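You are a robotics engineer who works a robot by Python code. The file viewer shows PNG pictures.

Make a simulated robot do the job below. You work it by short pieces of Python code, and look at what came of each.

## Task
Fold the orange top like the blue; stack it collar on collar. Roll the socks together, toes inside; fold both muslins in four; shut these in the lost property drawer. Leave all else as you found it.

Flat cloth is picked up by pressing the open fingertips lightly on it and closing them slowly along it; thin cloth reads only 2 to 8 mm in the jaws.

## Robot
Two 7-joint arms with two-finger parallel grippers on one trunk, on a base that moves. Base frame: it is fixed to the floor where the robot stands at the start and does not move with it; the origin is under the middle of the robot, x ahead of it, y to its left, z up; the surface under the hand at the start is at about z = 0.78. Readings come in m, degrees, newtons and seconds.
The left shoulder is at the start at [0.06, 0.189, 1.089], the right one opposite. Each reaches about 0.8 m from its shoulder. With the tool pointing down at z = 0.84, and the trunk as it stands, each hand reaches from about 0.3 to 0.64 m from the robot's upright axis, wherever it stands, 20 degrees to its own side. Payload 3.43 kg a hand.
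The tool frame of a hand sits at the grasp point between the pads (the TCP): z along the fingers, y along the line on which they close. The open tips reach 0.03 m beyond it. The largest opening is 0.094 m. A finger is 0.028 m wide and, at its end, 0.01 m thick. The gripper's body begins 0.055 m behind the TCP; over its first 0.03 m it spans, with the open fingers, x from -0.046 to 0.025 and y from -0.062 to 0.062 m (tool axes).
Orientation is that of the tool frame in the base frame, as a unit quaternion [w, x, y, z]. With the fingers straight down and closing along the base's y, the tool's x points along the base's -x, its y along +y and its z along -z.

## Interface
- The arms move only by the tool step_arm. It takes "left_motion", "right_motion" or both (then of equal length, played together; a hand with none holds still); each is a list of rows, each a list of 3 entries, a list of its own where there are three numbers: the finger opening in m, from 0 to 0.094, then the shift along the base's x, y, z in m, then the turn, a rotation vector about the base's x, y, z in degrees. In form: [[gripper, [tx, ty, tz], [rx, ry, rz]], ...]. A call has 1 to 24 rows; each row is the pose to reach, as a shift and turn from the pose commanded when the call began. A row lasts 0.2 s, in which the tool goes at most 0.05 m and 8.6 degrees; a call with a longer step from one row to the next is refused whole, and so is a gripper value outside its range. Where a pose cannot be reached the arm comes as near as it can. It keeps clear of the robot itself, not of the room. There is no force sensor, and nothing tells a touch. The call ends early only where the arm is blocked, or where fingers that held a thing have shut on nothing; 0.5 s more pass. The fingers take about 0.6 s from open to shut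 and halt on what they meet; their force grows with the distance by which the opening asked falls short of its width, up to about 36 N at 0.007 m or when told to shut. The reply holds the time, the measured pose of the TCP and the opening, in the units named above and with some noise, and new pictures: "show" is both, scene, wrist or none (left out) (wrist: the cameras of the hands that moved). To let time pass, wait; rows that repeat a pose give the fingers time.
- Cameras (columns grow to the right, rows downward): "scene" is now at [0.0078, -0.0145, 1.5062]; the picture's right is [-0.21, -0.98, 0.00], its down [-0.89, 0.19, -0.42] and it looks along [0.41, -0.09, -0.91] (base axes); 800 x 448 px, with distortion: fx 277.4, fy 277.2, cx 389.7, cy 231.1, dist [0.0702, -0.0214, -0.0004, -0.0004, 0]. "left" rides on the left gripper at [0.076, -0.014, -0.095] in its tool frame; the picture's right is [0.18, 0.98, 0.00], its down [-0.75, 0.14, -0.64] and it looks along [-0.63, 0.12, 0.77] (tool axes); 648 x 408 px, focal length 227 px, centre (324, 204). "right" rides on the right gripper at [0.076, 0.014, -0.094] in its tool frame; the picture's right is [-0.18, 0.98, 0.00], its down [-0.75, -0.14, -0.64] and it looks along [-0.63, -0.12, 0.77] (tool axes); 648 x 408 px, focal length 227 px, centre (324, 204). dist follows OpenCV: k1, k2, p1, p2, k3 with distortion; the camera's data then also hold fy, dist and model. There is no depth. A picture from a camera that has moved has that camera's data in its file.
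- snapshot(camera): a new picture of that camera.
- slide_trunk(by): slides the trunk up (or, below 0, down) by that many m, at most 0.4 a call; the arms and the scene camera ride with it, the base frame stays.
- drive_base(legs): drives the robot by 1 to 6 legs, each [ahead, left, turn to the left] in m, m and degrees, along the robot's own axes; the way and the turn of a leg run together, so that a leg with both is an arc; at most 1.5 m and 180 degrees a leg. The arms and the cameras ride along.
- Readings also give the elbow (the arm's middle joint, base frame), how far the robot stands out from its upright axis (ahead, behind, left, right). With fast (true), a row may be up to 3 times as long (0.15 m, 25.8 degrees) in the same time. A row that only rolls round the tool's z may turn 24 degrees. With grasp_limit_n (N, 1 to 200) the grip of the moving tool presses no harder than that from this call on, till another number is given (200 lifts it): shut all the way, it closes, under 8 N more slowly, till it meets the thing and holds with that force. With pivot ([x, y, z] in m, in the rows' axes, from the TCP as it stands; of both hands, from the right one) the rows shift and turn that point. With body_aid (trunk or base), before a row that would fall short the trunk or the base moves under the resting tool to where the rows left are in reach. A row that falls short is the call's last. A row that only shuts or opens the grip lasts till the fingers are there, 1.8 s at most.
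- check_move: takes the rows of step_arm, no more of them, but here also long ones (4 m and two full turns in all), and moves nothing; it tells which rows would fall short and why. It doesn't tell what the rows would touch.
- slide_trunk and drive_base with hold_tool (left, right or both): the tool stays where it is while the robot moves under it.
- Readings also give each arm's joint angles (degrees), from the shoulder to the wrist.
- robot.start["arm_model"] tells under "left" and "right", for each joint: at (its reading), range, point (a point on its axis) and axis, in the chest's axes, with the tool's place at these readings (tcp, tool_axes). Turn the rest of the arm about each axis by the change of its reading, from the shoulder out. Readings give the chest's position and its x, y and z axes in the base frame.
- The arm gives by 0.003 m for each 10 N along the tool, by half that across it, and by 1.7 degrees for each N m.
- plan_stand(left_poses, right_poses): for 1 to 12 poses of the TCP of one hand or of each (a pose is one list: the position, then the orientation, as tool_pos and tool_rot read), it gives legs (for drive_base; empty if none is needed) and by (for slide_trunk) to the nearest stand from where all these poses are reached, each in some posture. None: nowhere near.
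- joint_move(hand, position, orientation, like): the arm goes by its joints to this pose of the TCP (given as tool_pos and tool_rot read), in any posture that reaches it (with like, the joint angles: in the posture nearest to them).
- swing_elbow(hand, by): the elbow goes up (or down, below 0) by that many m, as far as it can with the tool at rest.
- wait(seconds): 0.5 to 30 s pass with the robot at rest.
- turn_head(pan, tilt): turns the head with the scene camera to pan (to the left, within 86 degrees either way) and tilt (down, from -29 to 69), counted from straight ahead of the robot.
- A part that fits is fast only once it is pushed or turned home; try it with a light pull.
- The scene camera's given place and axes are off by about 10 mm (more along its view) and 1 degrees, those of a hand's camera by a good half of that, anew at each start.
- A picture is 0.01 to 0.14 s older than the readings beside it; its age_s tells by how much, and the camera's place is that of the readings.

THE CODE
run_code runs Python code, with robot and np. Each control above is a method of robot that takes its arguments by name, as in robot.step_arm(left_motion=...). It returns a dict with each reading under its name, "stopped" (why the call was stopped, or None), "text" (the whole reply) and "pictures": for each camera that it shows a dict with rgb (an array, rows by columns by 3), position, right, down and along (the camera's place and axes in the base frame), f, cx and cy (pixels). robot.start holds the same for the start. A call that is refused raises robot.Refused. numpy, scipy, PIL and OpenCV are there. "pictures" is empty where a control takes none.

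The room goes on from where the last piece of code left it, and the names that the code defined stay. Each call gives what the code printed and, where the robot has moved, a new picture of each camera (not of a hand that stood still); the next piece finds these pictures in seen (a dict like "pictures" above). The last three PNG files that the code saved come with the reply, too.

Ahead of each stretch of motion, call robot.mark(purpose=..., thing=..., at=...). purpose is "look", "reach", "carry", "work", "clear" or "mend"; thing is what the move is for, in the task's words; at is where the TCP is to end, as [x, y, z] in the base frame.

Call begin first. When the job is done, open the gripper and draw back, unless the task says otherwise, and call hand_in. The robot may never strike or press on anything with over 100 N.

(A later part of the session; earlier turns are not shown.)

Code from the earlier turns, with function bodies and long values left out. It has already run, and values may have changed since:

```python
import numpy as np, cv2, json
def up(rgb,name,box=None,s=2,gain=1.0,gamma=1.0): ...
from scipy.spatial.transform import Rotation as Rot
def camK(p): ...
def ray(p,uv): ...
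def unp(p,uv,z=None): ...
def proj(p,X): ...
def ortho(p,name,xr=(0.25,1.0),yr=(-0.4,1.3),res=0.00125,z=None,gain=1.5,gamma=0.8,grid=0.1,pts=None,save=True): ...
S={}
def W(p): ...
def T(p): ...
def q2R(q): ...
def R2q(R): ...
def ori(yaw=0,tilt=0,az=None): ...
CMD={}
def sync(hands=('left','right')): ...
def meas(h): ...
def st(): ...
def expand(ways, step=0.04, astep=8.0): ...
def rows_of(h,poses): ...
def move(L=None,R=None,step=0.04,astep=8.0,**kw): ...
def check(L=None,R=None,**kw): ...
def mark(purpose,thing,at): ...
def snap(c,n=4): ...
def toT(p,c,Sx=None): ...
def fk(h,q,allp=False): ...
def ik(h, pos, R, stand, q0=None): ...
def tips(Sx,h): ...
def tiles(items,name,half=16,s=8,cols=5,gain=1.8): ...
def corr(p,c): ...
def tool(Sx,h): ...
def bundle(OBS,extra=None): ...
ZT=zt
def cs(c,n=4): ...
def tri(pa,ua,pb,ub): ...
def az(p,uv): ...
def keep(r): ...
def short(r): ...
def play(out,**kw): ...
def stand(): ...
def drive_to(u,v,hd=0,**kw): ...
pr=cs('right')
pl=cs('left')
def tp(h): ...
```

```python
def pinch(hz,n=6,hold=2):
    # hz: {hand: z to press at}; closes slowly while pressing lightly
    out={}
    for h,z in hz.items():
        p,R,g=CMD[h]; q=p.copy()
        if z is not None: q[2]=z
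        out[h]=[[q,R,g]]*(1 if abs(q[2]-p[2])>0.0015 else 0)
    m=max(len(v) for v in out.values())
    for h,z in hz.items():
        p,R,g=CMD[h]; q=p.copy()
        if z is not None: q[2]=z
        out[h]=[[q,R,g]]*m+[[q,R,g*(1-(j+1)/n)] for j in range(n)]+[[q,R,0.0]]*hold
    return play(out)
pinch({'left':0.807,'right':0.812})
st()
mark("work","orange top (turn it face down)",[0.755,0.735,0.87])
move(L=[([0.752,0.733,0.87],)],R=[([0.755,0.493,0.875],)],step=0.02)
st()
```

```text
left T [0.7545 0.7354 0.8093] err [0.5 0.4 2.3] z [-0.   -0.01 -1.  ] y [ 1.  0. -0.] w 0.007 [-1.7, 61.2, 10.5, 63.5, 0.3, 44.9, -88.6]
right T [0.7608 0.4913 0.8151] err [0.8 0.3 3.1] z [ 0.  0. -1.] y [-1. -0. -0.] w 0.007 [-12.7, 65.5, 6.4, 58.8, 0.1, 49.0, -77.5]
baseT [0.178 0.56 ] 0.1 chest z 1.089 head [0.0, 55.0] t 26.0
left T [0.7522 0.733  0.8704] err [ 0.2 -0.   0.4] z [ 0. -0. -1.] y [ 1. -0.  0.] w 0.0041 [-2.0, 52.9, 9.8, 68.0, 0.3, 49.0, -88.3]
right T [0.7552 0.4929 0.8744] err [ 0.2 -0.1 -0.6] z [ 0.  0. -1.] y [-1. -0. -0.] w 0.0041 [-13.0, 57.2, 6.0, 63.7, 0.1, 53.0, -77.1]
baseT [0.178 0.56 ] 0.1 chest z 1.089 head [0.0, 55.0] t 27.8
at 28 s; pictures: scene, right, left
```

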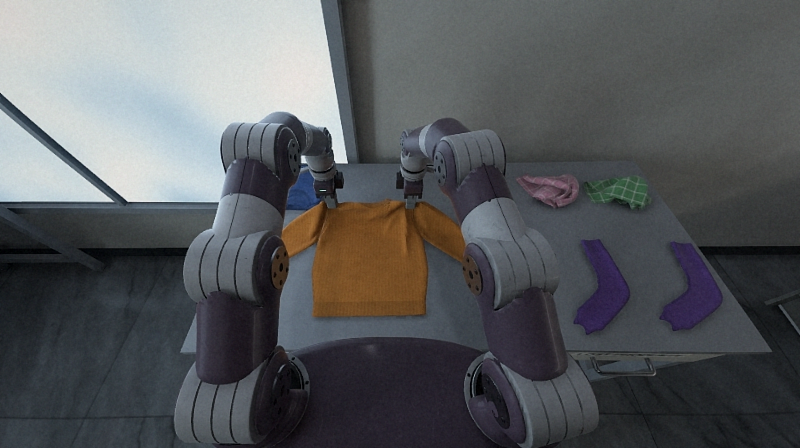

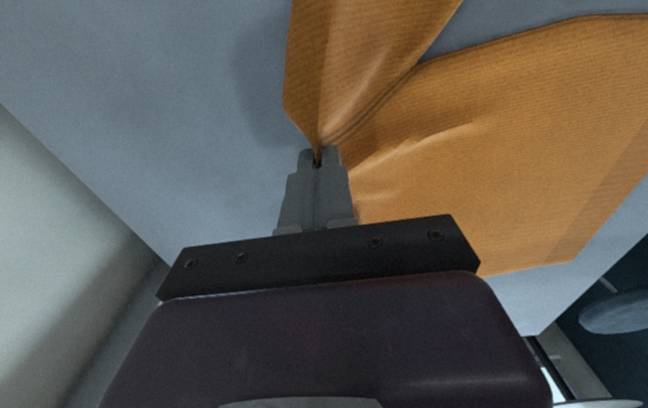

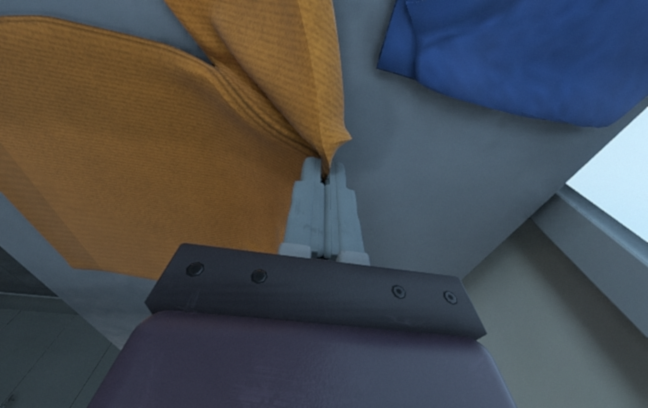

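```python
def pair(u,c,z,t,hw=0.122):
    return ([u,c+hw,z],ori(-90,t,0)),([u,c-hw,z+0.005],ori(90,t,0))
ws=[pair(0.745,0.585,0.97,12),pair(0.755,0.53,1.10,32),pair(0.80,0.495,1.18,46),pair(0.835,0.49,1.195,52)]
ws2=[pair(0.80,0.49,1.14,48),pair(0.65,0.49,0.99,30),pair(0.55,0.49,0.89,15),pair(0.485,0.49,0.815,10)]
r=check(L=[w[0] for w in ws+ws2],R=[w[1] for w in ws+ws2])
if r['text'].startswith('every'):
    mark("work","orange top (turn it face down)",[0.835,0.612,1.195])
    move(L=[w[0] for w in ws],R=[w[1] for w in ws],step=0.03)
    st()
    p=cs('scene'); up(p['rgb'],'a.png',(250,40,550,340),3,1.6,0.85)
```

```text
every row is in reach
left T [0.8355 0.612  1.1948] err [ 0.5  0.  -0.2] z [ 0.79  0.   -0.62] y [0.62 0.   0.79] w 0.0038 [-17.8, 26.2, 5.9, 70.5, -28.8, 30.0, -53.4]
right T [0.8364 0.3678 1.1991] err [ 1.4 -0.2 -0.9] z [ 0.79 -0.   -0.62] y [-0.62  0.   -0.79] w 0.0038 [0.7, 22.5, 4.5, 77.6, 1.4, 23.5, -91.6]
baseT [0.178 0.56 ] 0.1 chest z 1.089 head [0.0, 55.0] t 32.2
at 32 s; pictures: scene, right, left, a.png
```

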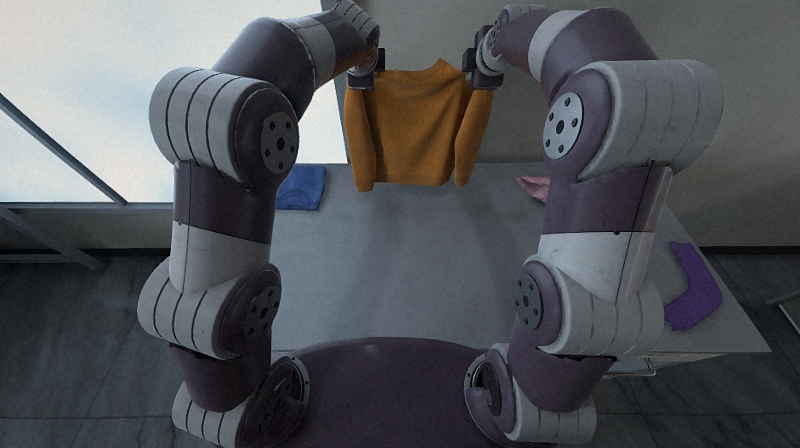

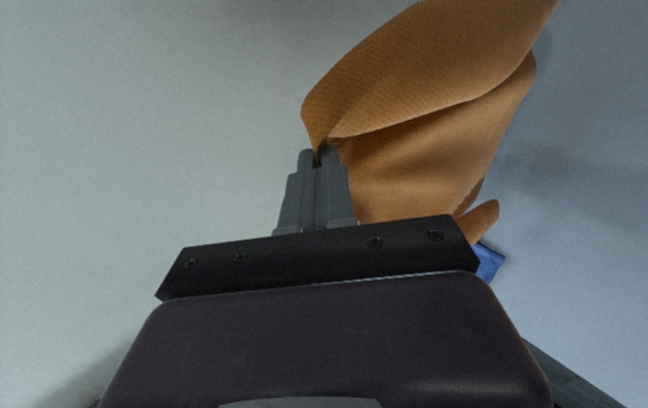

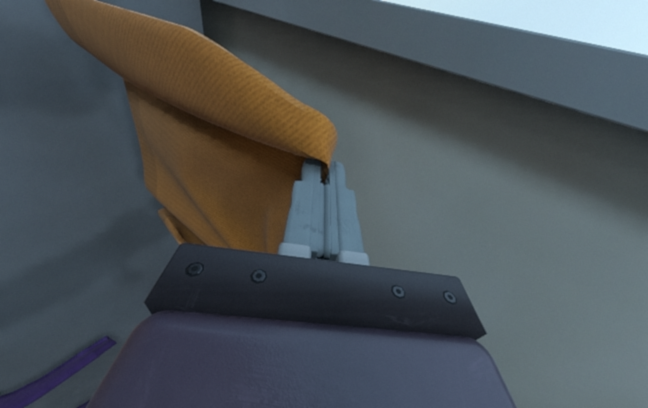

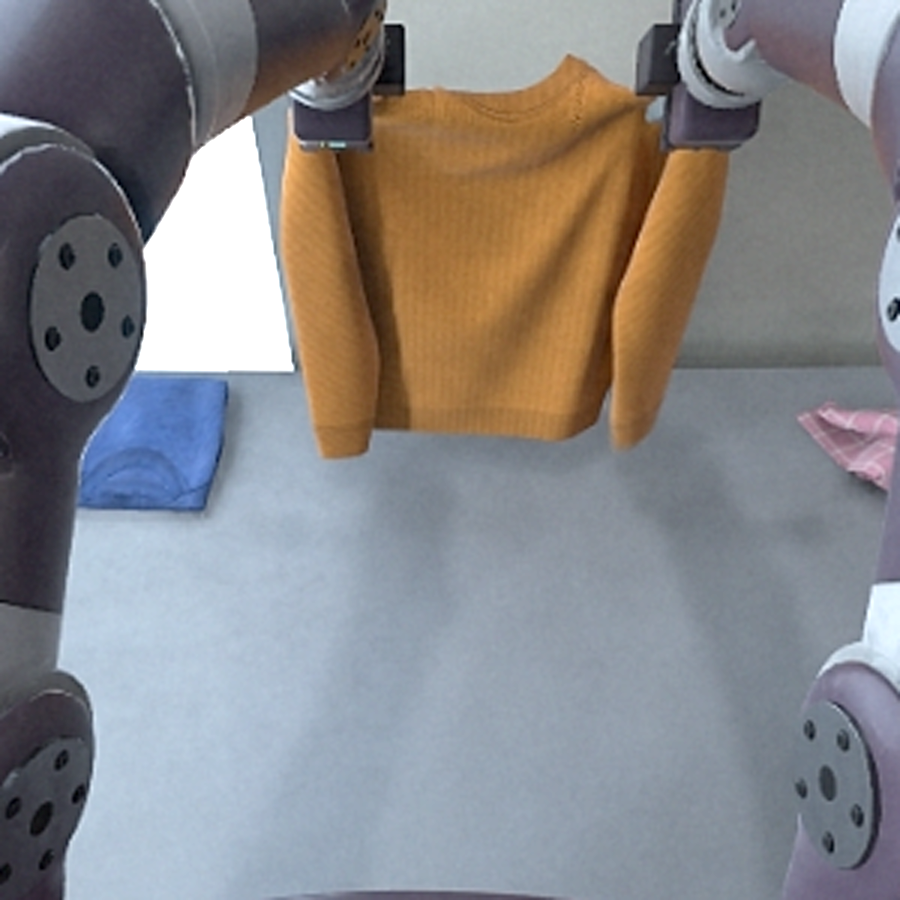

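```python
ws2=[pair(0.825,0.49,1.16,50),pair(0.78,0.49,1.115,46),pair(0.65,0.49,0.995,32),pair(0.55,0.49,0.895,20),pair(0.495,0.49,0.84,15),pair(0.465,0.49,0.818,15)]
r=check(L=[w[0] for w in ws2],R=[w[1] for w in ws2])
if r['text'].startswith('every'):
    mark("work","orange top (turn it face down)",[0.465,0.612,0.818])
    move(L=[w[0] for w in ws2],R=[w[1] for w in ws2],step=0.028)
    st()
    p=cs('scene'); ortho(p,'a.png',xr=(0.3,1.02),yr=(0.1,0.9),res=0.0008,gain=1.3,z=ZT+0.003,grid=0.05)
```

```text
every row is in reach
NOTE right hand out of reach, approached as far as the arm can : row 22 (row 22: joint 2, 7 at its end (1 is at the shoulder); short by 0.02 m and 0.0 degrees)
Traceback (most recent call last):
  File "code20", line 6, in <module>
    move(L=[w[0] for w in ws2],R=[w[1] for w in ws2],step=0.028)
    ~~~~^^^^^^^^^^^^^^^^^^^^^^^^^^^^^^^^^^^^^^^^^^^^^^^^^^^^^^^^
  File "code5", line 65, in move
    return play(expand(ways,step,astep),**kw)
  File "code15", line 18, in play
    sync(out.keys()); raise RuntimeError('call ended short')
                      ^^^^^^^^^^^^^^^^^^^^^^^^^^^^^^^^^^^^^^
RuntimeError: call ended short
at 40 s; pictures: scene, right, left
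```

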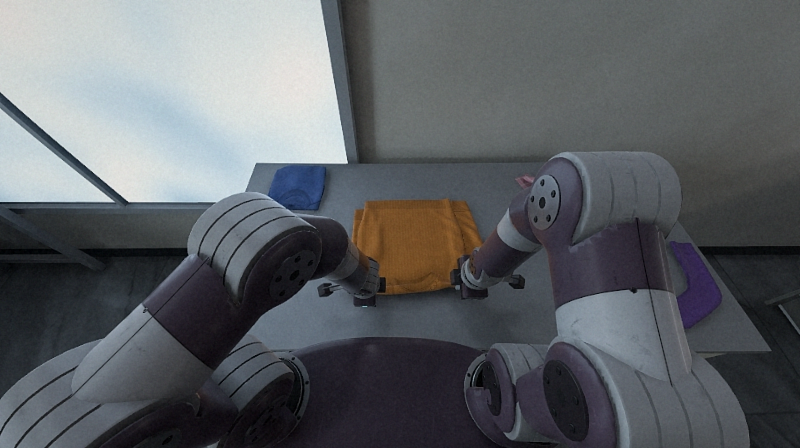

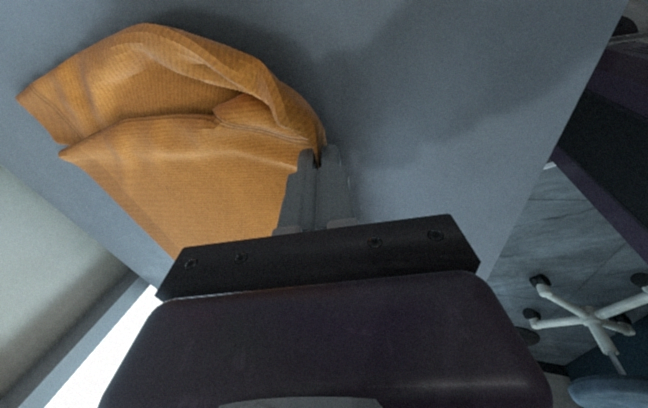

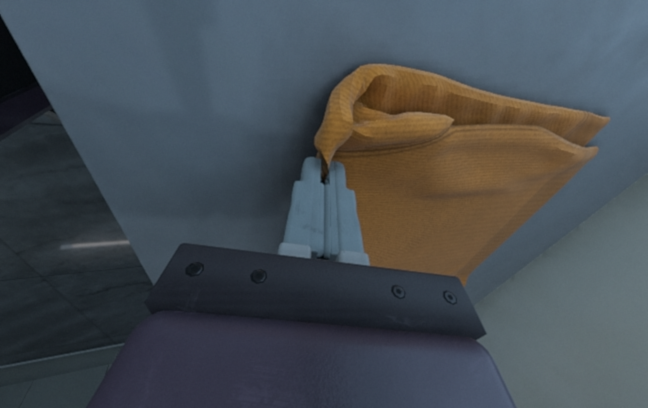

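```python
st(); print(S['left_elbow'],S['right_elbow'],S['stands out'])
p=cs('scene'); ortho(p,'a.png',xr=(0.35,0.95),yr=(0.2,0.8),res=0.0006,gain=1.5,z=ZT+0.008,grid=0.05)
pr=cs('right'); pl=cs('left')
up(pr['rgb'],'b.png',(0,0,450,300),3,1.5,0.85); up(pl['rgb'],'c.png',(200,0,648,300),3,1.5,0.85)
```

```text
left T [0.4802 0.6122 0.8291] err [0. 0. 0.] z [ 0.26 -0.   -0.96] y [ 0.96 -0.    0.26] w 0.0038 [-36.3, -14.1, 80.3, 96.9, -63.8, 9.9, 8.5]
right T [0.4966 0.3679 0.8447] err [0. 0. 0.] z [ 0.25  0.   -0.97] y [-0.97 -0.   -0.25] w 0.0038 [1.3, -7.9, 64.4, 114.6, -3.1, -5.8, -88.3]
baseT [0.178 0.56 ] 0.1 chest z 1.0889 head [0.0, 55.0] t 40.4
[0.3898, 0.6502, 1.2757] [0.3969, 0.339, 1.3061] [0.35, 0.24, 0.29, 0.3]
at 40 s; pictures: a.png, b.png, c.png
```

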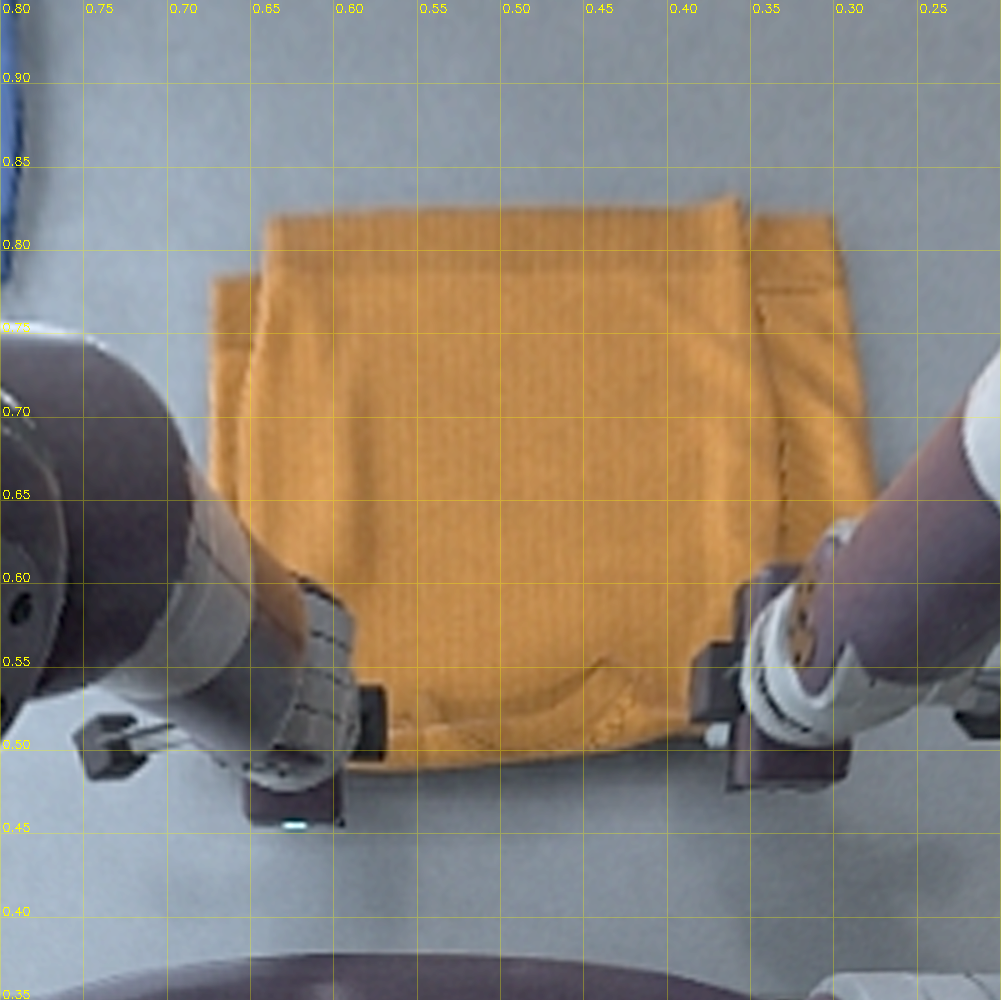

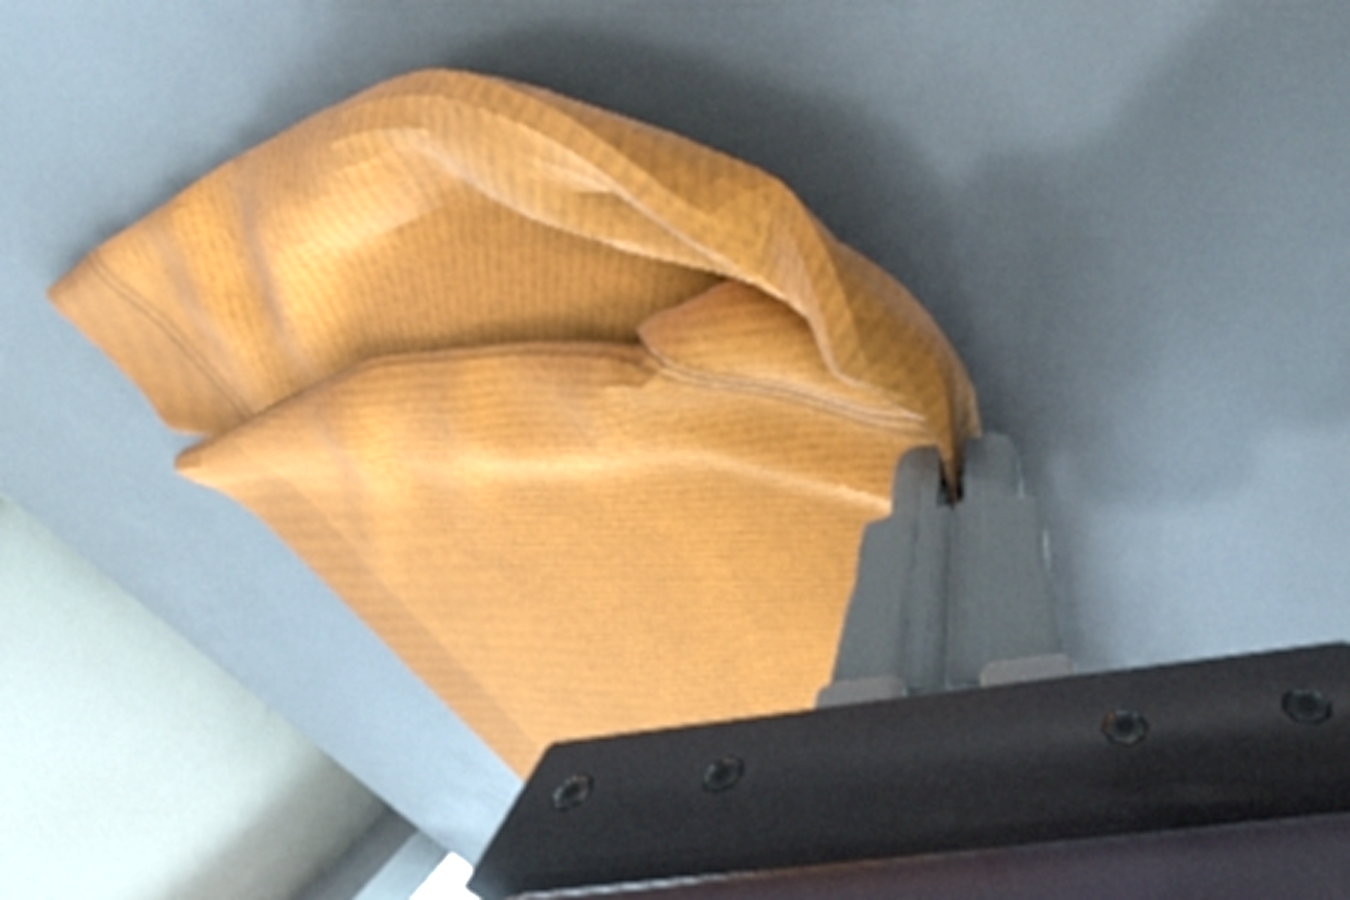

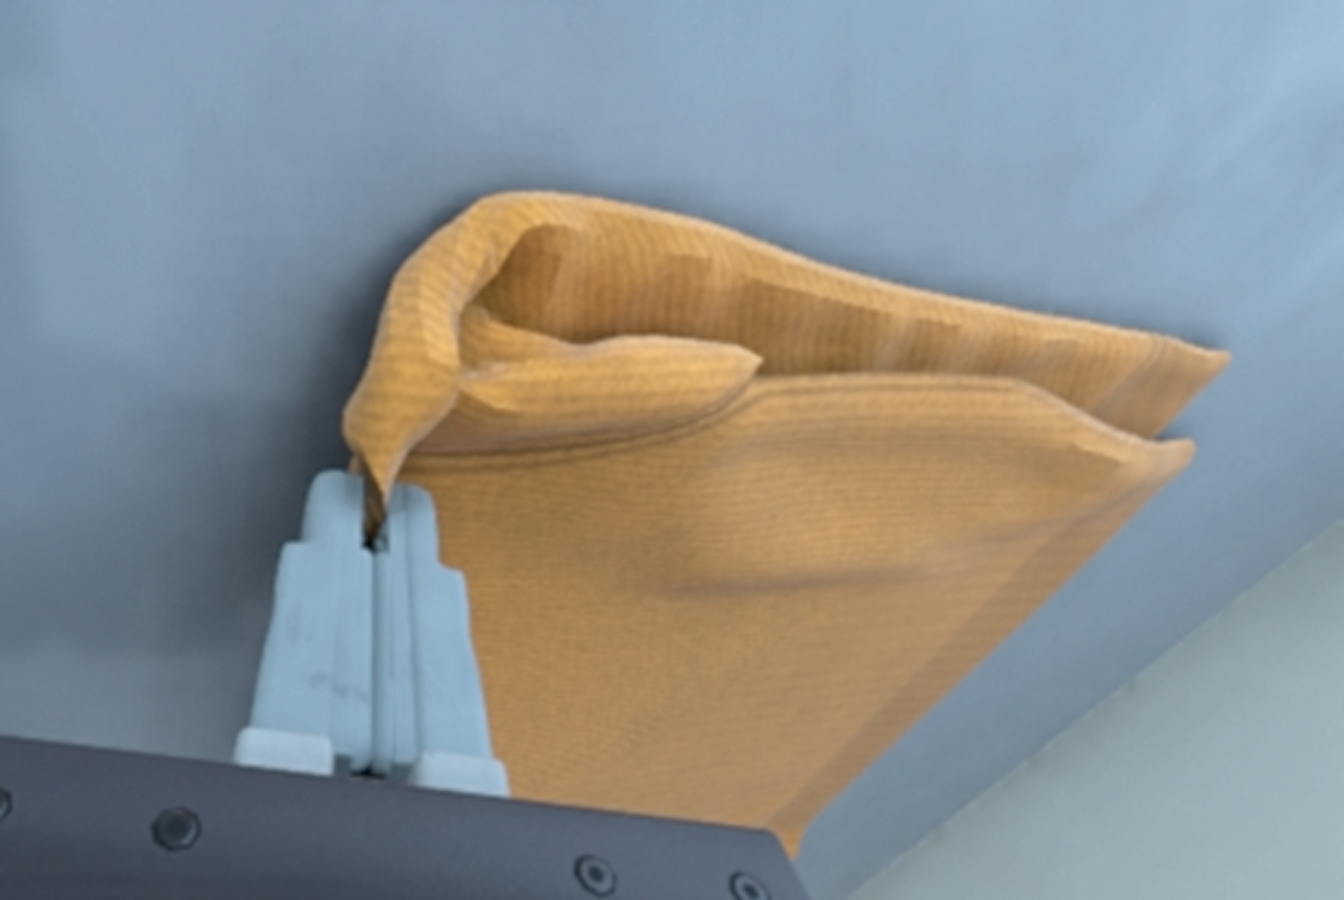

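```python
mark("clear","orange top",[0.56,0.72,0.92])
L=[(None,None,0.03),([0.50,0.625,0.875],ori(-90,12,0),0.04),([0.56,0.74,0.92],ori(-60,5,0),0.06)]
Rr=[(None,None,0.03),([0.515,0.36,0.885],ori(90,12,0),0.04),([0.56,0.30,0.92],ori(80,5,0),0.05)]
r=check(L=L,R=Rr)
move(L=L,R=Rr,step=0.035)
st()
p=cs('scene'); ortho(p,'a.png',xr=(0.35,0.95),yr=(0.2,0.8),res=0.0006,gain=1.5,z=ZT+0.008,grid=0.05)
pr=cs('right'); pl=cs('left')
up(pr['rgb'],'b.png',(100,0,550,300),3,1.5,0.85); up(pl['rgb'],'c.png',(100,0,550,300),3,1.5,0.85)
```

```text
right hand would fall short: row 3 (row 3: joint 4, 5 at its end (1 is at the shoulder); short by 0.042 m and 6.0 degrees; another posture of the arm reaches the last pose; with body_aid the robot looks for a place from which the rows are in reach)
NOTE right hand out of reach, approached as far as the arm can : row 6 (row 6: joint 4, 5 at its end (1 is at the shoulder); short by 0.021 m and 3.0 degrees)
Traceback (most recent call last):
  File "code22", line 6, in <module>
    move(L=L,R=Rr,step=0.035)
    ~~~~^^^^^^^^^^^^^^^^^^^^^
  File "code5", line 65, in move
    return play(expand(ways,step,astep),**kw)
  File "code15", line 18, in play
    sync(out.keys()); raise RuntimeError('call ended short')
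                      ^^^^^^^^^^^^^^^^^^^^^^^^^^^^^^^^^^^^^^
RuntimeError: call ended short
at 44 s; pictures: scene, right, left
```

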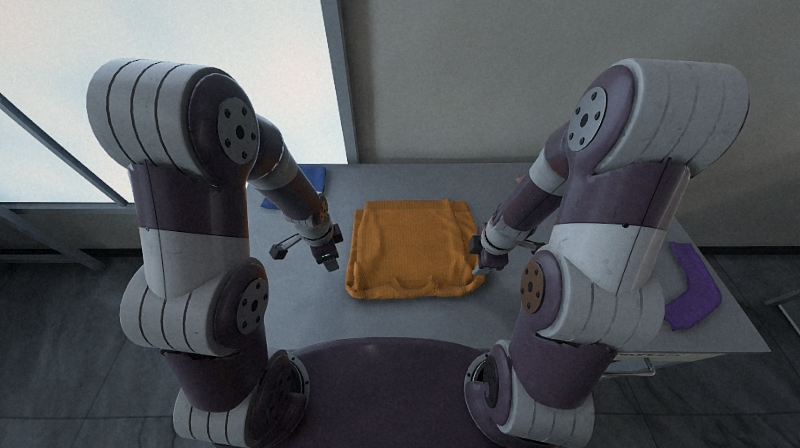

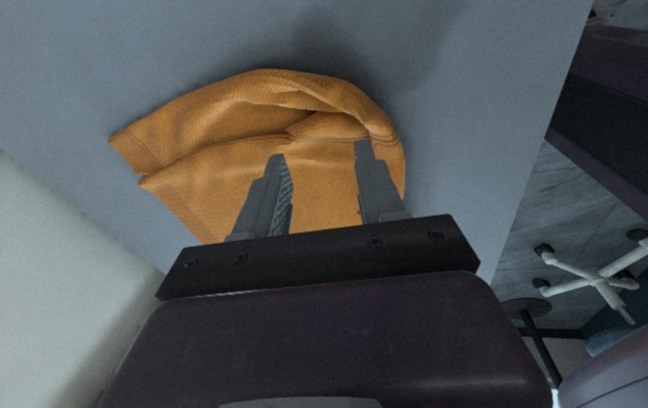

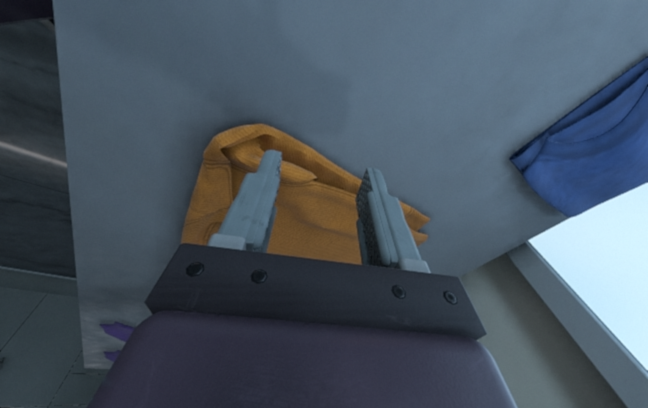

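```python
def precheck(out,**kw):
    n=len(next(iter(out.values())))
    idx=list(range(n)) if n<=24 else sorted(set(np.round(np.linspace(0,n-1,24)).astype(int)))
    r=robot.check_move(**{h+'_motion':rows_of(h,[out[h][i] for i in idx]) for h in out},**kw)
    ok=r['text'].startswith('every row is in reach')
    if not ok or '\n' in r['text']: print('CHECK(%d rows):'%n,r['text'])
    return ok
def go(L=None,R=None,step=0.04,astep=8.0,dry=False,**kw):
    ways={}
    if L is not None: ways['left']=L
    if R is not None: ways['right']=R
    out=expand(ways,step,astep)
    ok=precheck(out)
    if dry: print('ok' if ok else 'not ok'); return ok
    if not ok: raise RuntimeError('not run')
    return play(out,**kw)
st()
p=cs('scene',8); ortho(p,'a.png',xr=(0.35,0.95),yr=(0.2,0.8),res=0.0006,gain=1.5,z=ZT+0.008,grid=0.05)
pr=cs('right'); pl=cs('left')
up(pr['rgb'],'b.png',(90,30,450,270),4,1.5,0.85); up(pl['rgb'],'c.png',(150,90,450,270),4,1.8,0.85)
```

```text
left T [0.5454 0.7104 0.9078] err [0. 0. 0.] z [ 0.11  0.   -0.99] y [0.92 0.38 0.1 ] w 0.0548 [-8.1, 24.5, 3.3, 134.4, -5.1, 11.6, -54.5]
right T [0.5377 0.3297 0.9009] err [0. 0. 0.] z [ 0.15  0.   -0.99] y [-0.98  0.09 -0.15] w 0.0459 [9.3, 26.7, -0.3, 140.1, 18.8, 5.0, -112.8]
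baseT [0.178 0.56 ] 0.1 chest z 1.0905 head [0.0, 55.0] t 44.0
at 44 s; pictures: a.png, b.png, c.png
```

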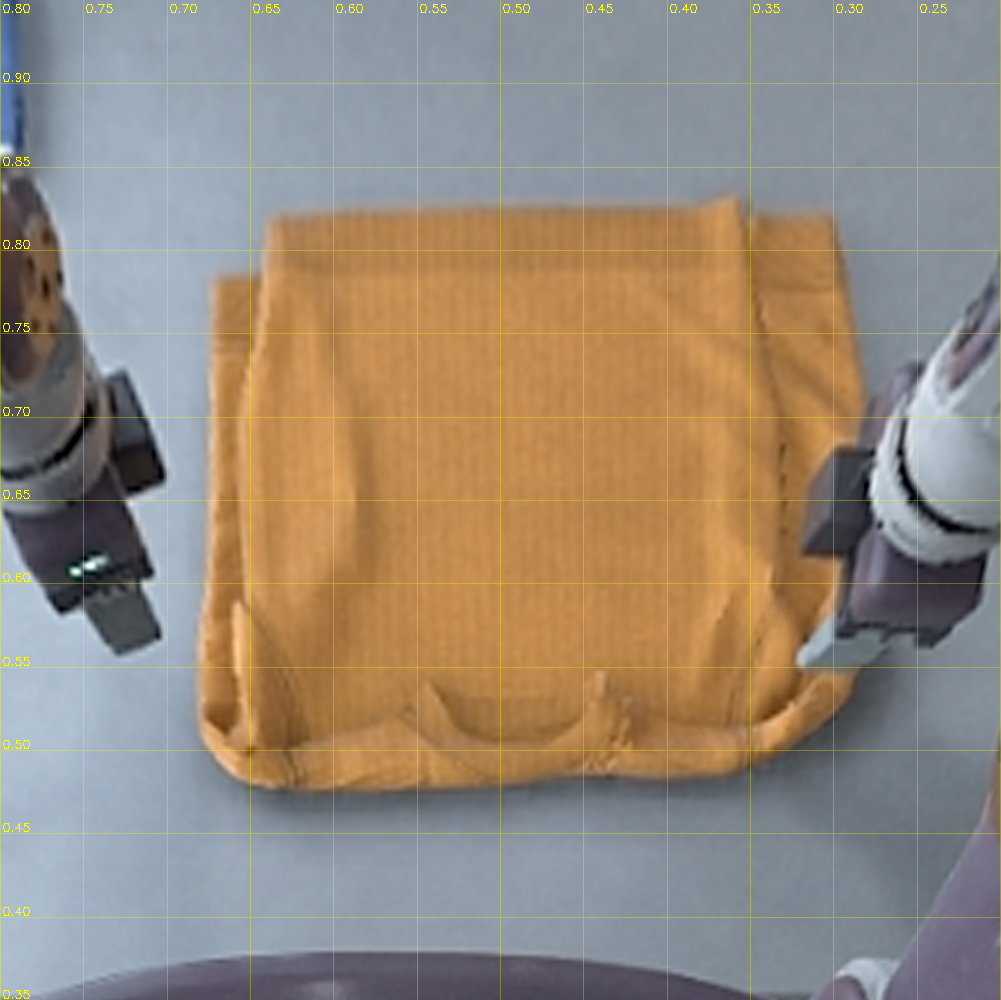

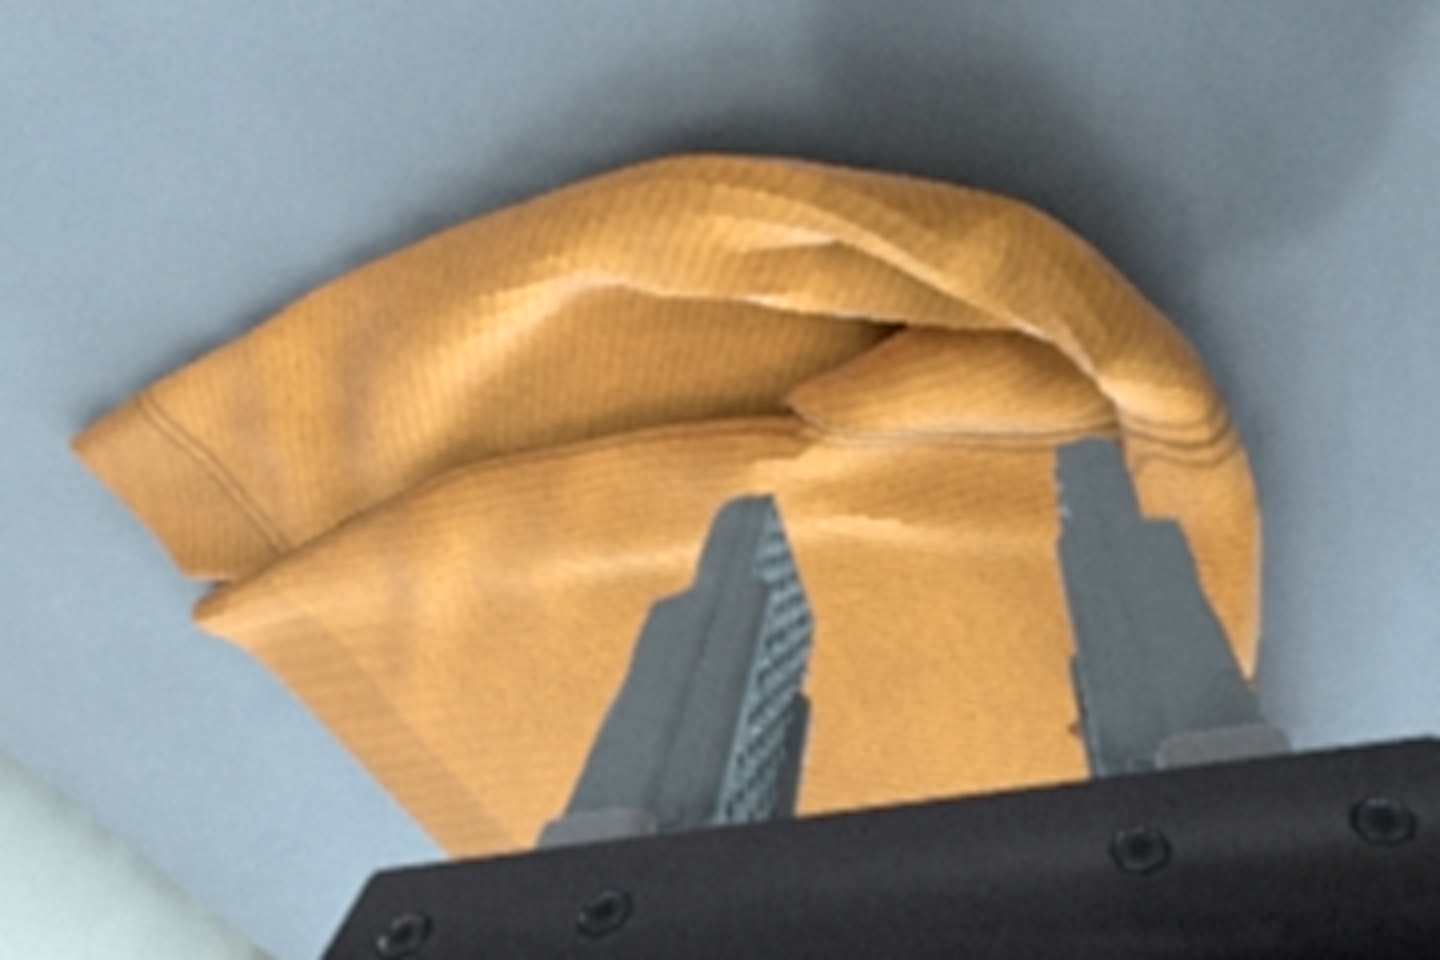

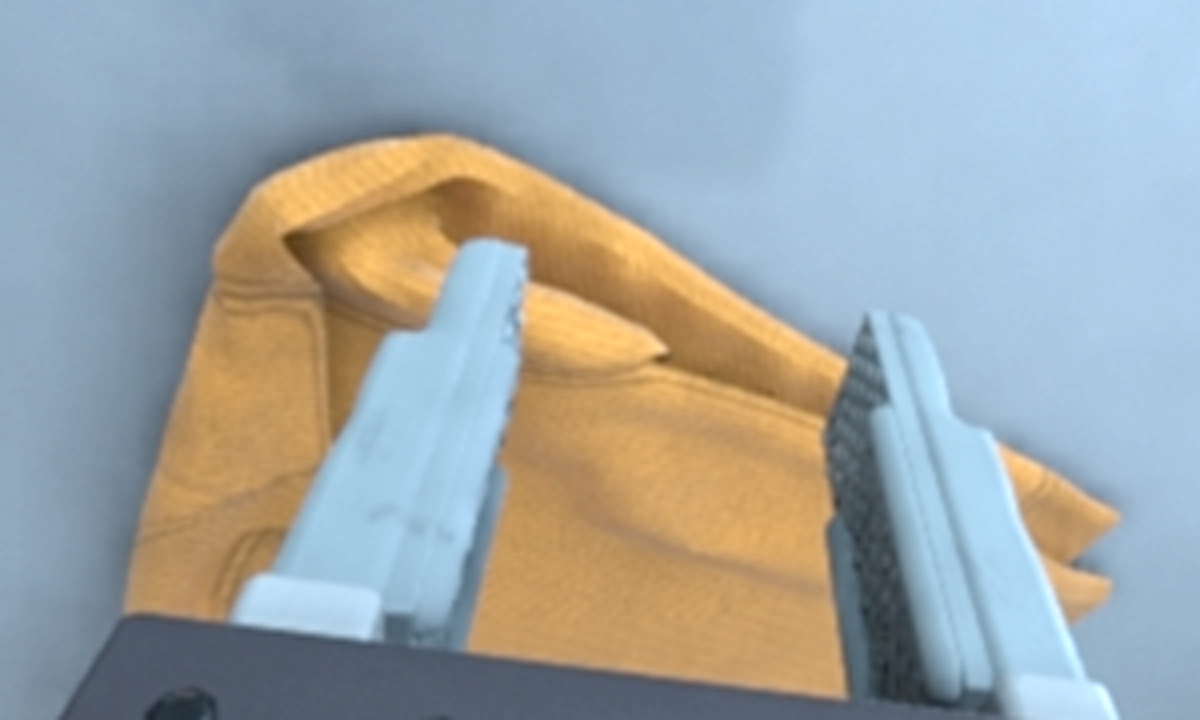

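```python
def at_tip(P,R,w,s): return np.array(P,float)-R.apply([0,s*w/2,0.03])
RL=ori(-90,-28,0); RR=ori(90,-28,0); w=0.07
def both(u,z): return (at_tip([u,0.567,z],RL,w,1),RL,w),(at_tip([u,0.418,z+0.005],RR,w,-1),RR,w)
A=[both(0.58,0.84),both(0.56,0.787)]
B=[both(0.415,0.787),both(0.40,0.83)]
go(L=[a[0] for a in A+B],R=[a[1] for a in A+B],dry=True)
p=cs('scene',8)
print(tri(pl,(230,163.2),p,proj(p,[0.503,0.628,ZT+.008])[0]))
```

```text
CHECK(14 rows): left hand would fall short: row 6, 7 (row 6: joint 6 at its end (1 is at the shoulder); short by 0.02 m and 6.0 degrees; another posture of the arm reaches the last pose; with body_aid the robot looks for a place from which the rows are in reach)
right hand would fall short: row 6 (row 6: joint 6 at its end (1 is at the shoulder); short by 0.007 m and 3.0 degrees; another posture of the arm reaches the last pose; with body_aid the robot looks for a place from which the rows are in reach)
not ok
(array([0.49661417, 0.62746063, 0.79456397]), np.float64(0.0034228146701008517))
at 44 s; pictures: scene
```

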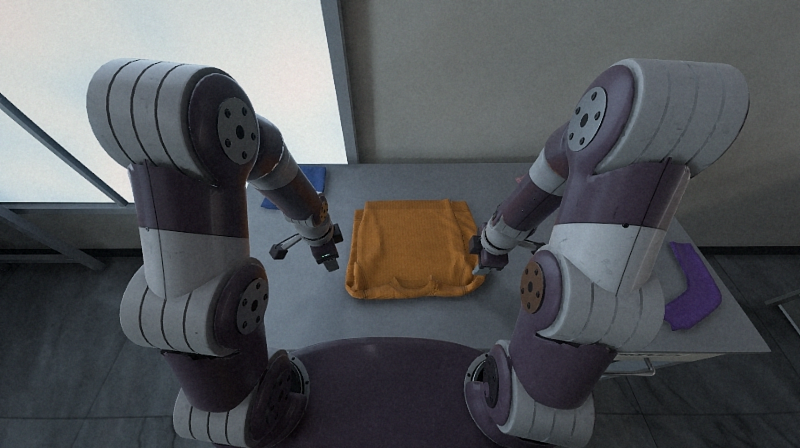

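```python
RL=ori(-90,-20,0); RR=ori(90,-20,0); w=0.085
A=[both(0.565,0.835),both(0.552,0.786)]
B=[both(0.415,0.786),both(0.40,0.83)]
if go(L=[a[0] for a in A+B],R=[a[1] for a in A+B],dry=True):
    mark("reach","orange top's collar",A[-1][0][0])
    go(L=[a[0] for a in A],R=[a[1] for a in A],step=[0.04,0.02])
    st()
    pr=cs('right'); pl=cs('left')
    up(pr['rgb'],'b.png',(150,30,500,270),3,1.5,0.85); up(pl['rgb'],'c.png',(150,30,500,270),3,1.8,0.85)
```

```text
CHECK(13 rows): left hand would fall short: row 13 (row 13: the arm would meet the robot's body; short by 0.009 m and 0.0 degrees; the last pose is in reach with the trunk moved by 0.05 m; with body_aid the robot looks for a place from which the rows are in reach)
right hand would fall short: row 13 (row 13: the arm would meet the robot's body; short by 0.006 m and 0.0 degrees; the last pose is in reach with the trunk moved by 0.05 m; with body_aid the robot looks for a place from which the rows are in reach)
not ok
at 44 s; pictures: scene
```

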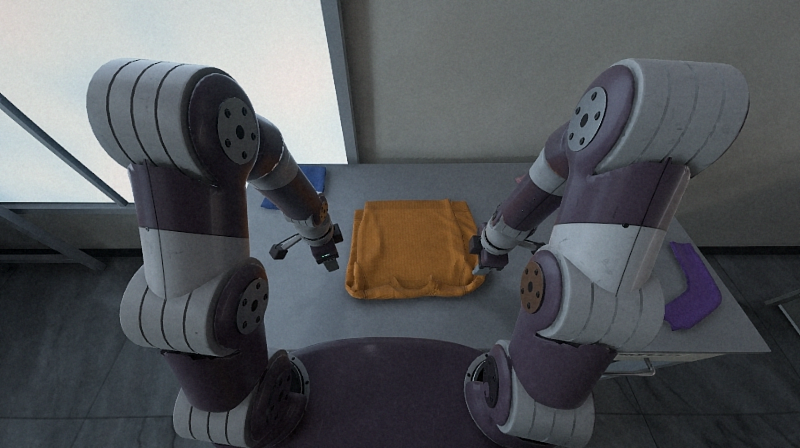

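```python
B=[both(0.415,0.786),both(0.415,0.825)]
if go(L=[a[0] for a in A+B],R=[a[1] for a in A+B],dry=True):
    mark("reach","orange top's collar",A[-1][0][0])
    go(L=[a[0] for a in A],R=[a[1] for a in A],step=[0.04,0.02])
    st()
    pr=cs('right'); pl=cs('left')
    up(pr['rgb'],'b.png',(150,30,500,270),3,1.5,0.85); up(pl['rgb'],'c.png',(150,30,500,270),3,1.8,0.85)
```

```text
ok
left T [0.5217 0.5679 0.8293] err [-0.6  0.9  0.6] z [-0.34 -0.   -0.94] y [ 0.94  0.   -0.34] w 0.0851 [-27.4, 49.6, 2.5, 107.0, 14.3, 39.4, -75.1]
right T [0.5217 0.4189 0.8341] err [-0.6  0.9  0.4] z [-0.34 -0.   -0.94] y [-0.94  0.    0.34] w 0.0848 [-7.5, 48.6, -2.9, 120.4, 4.4, 34.0, -86.6]
baseT [0.178 0.56 ] 0.1 chest z 1.0905 head [0.0, 55.0] t 46.2
at 46 s; pictures: scene, right, left, b.png, c.png
```

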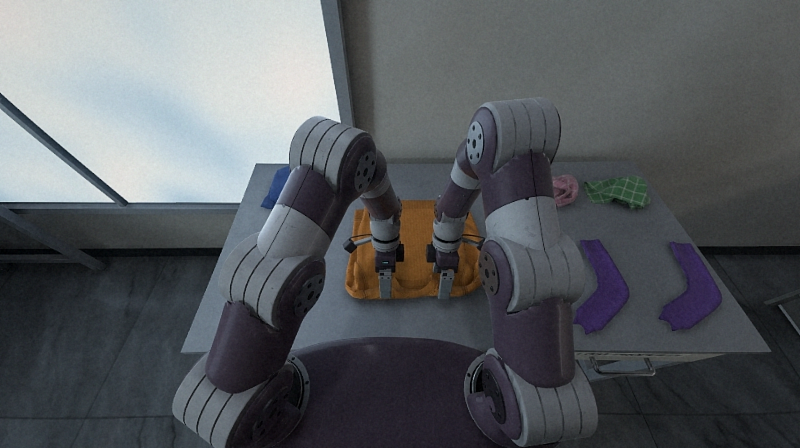

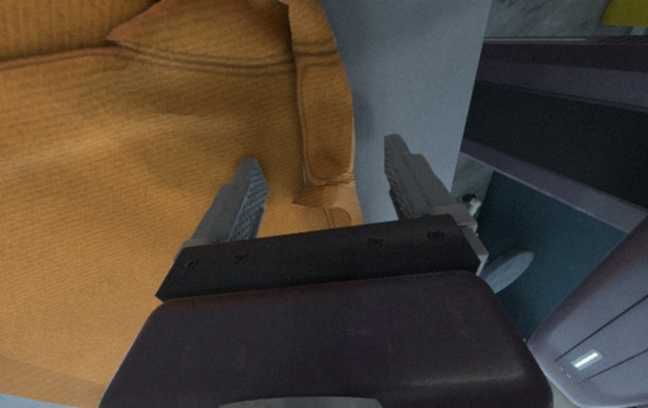

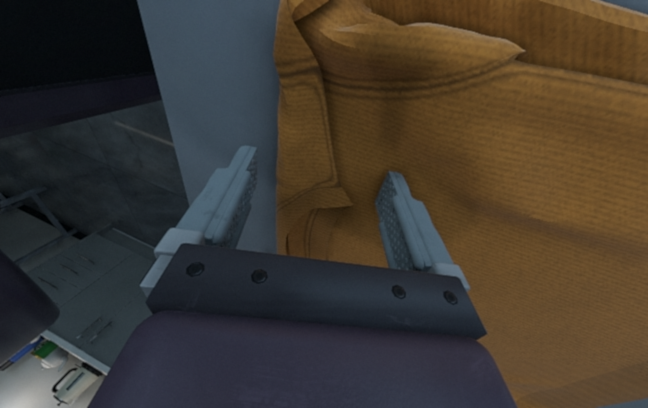

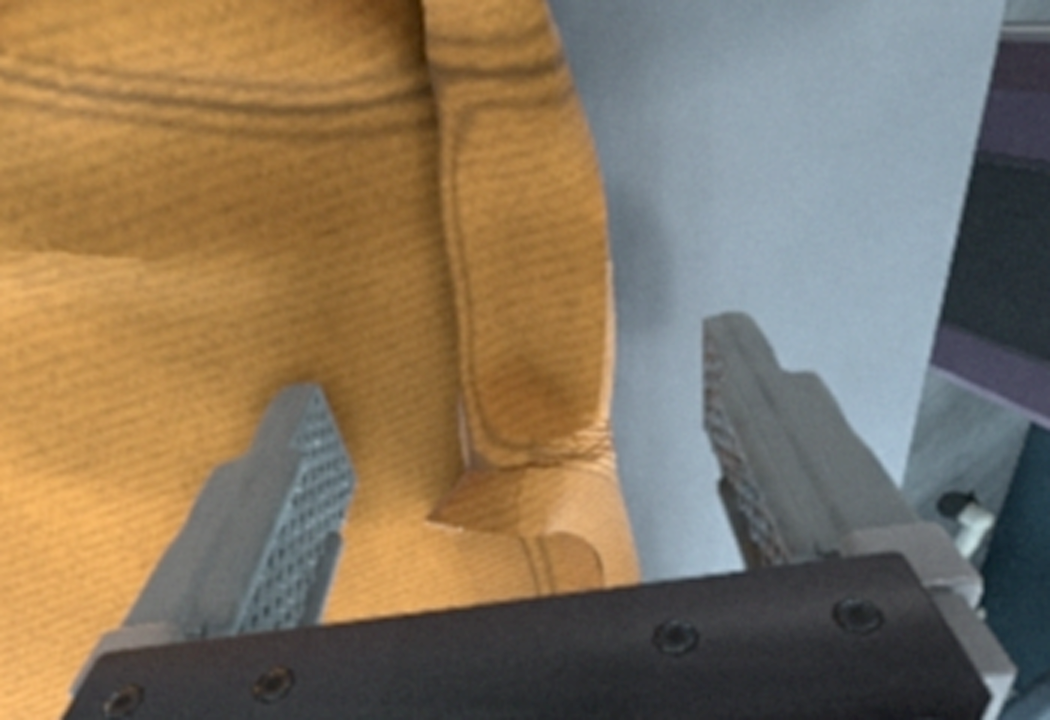

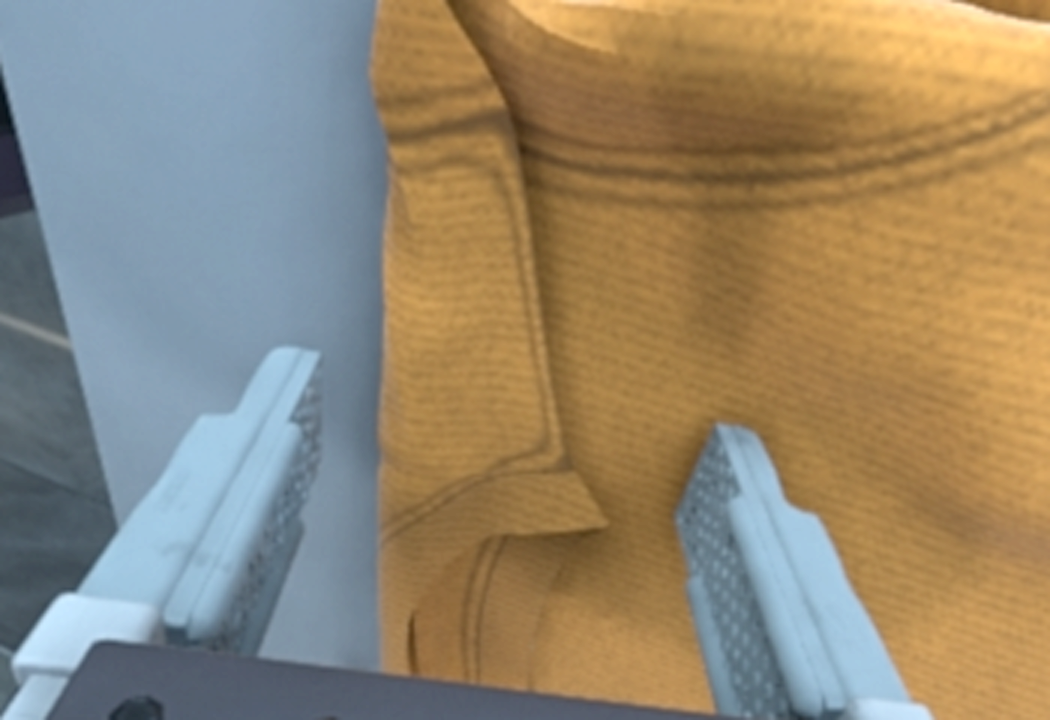

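```python
mark("work","orange top's collar (brush flat)",B[0][0][0])
go(L=[B[0][0]],R=[B[0][1]],step=0.018)
st()
p=cs('scene',4); ortho(p,'a.png',xr=(0.3,0.9),yr=(0.2,0.8),res=0.0006,gain=1.5,z=ZT+0.008,grid=0.05)
```

```text
left T [0.3851 0.5681 0.8301] err [-0.2  1.1  1.4] z [-0.34  0.   -0.94] y [ 0.94  0.   -0.34] w 0.0851 [-40.3, 42.8, 1.3, 135.0, 38.4, 20.3, -88.0]
right T [0.3852 0.4175 0.8341] err [-0.1 -0.5  0.4] z [-0.34 -0.   -0.94] y [-0.94 -0.    0.34] w 0.0848 [-11.8, 29.7, 20.4, 137.4, 18.2, 12.7, -96.7]
baseT [0.178 0.56 ] 0.1 chest z 1.0866 head [0.0, 55.0] t 48.2
at 48 s; pictures: scene, right, left, a.png
```

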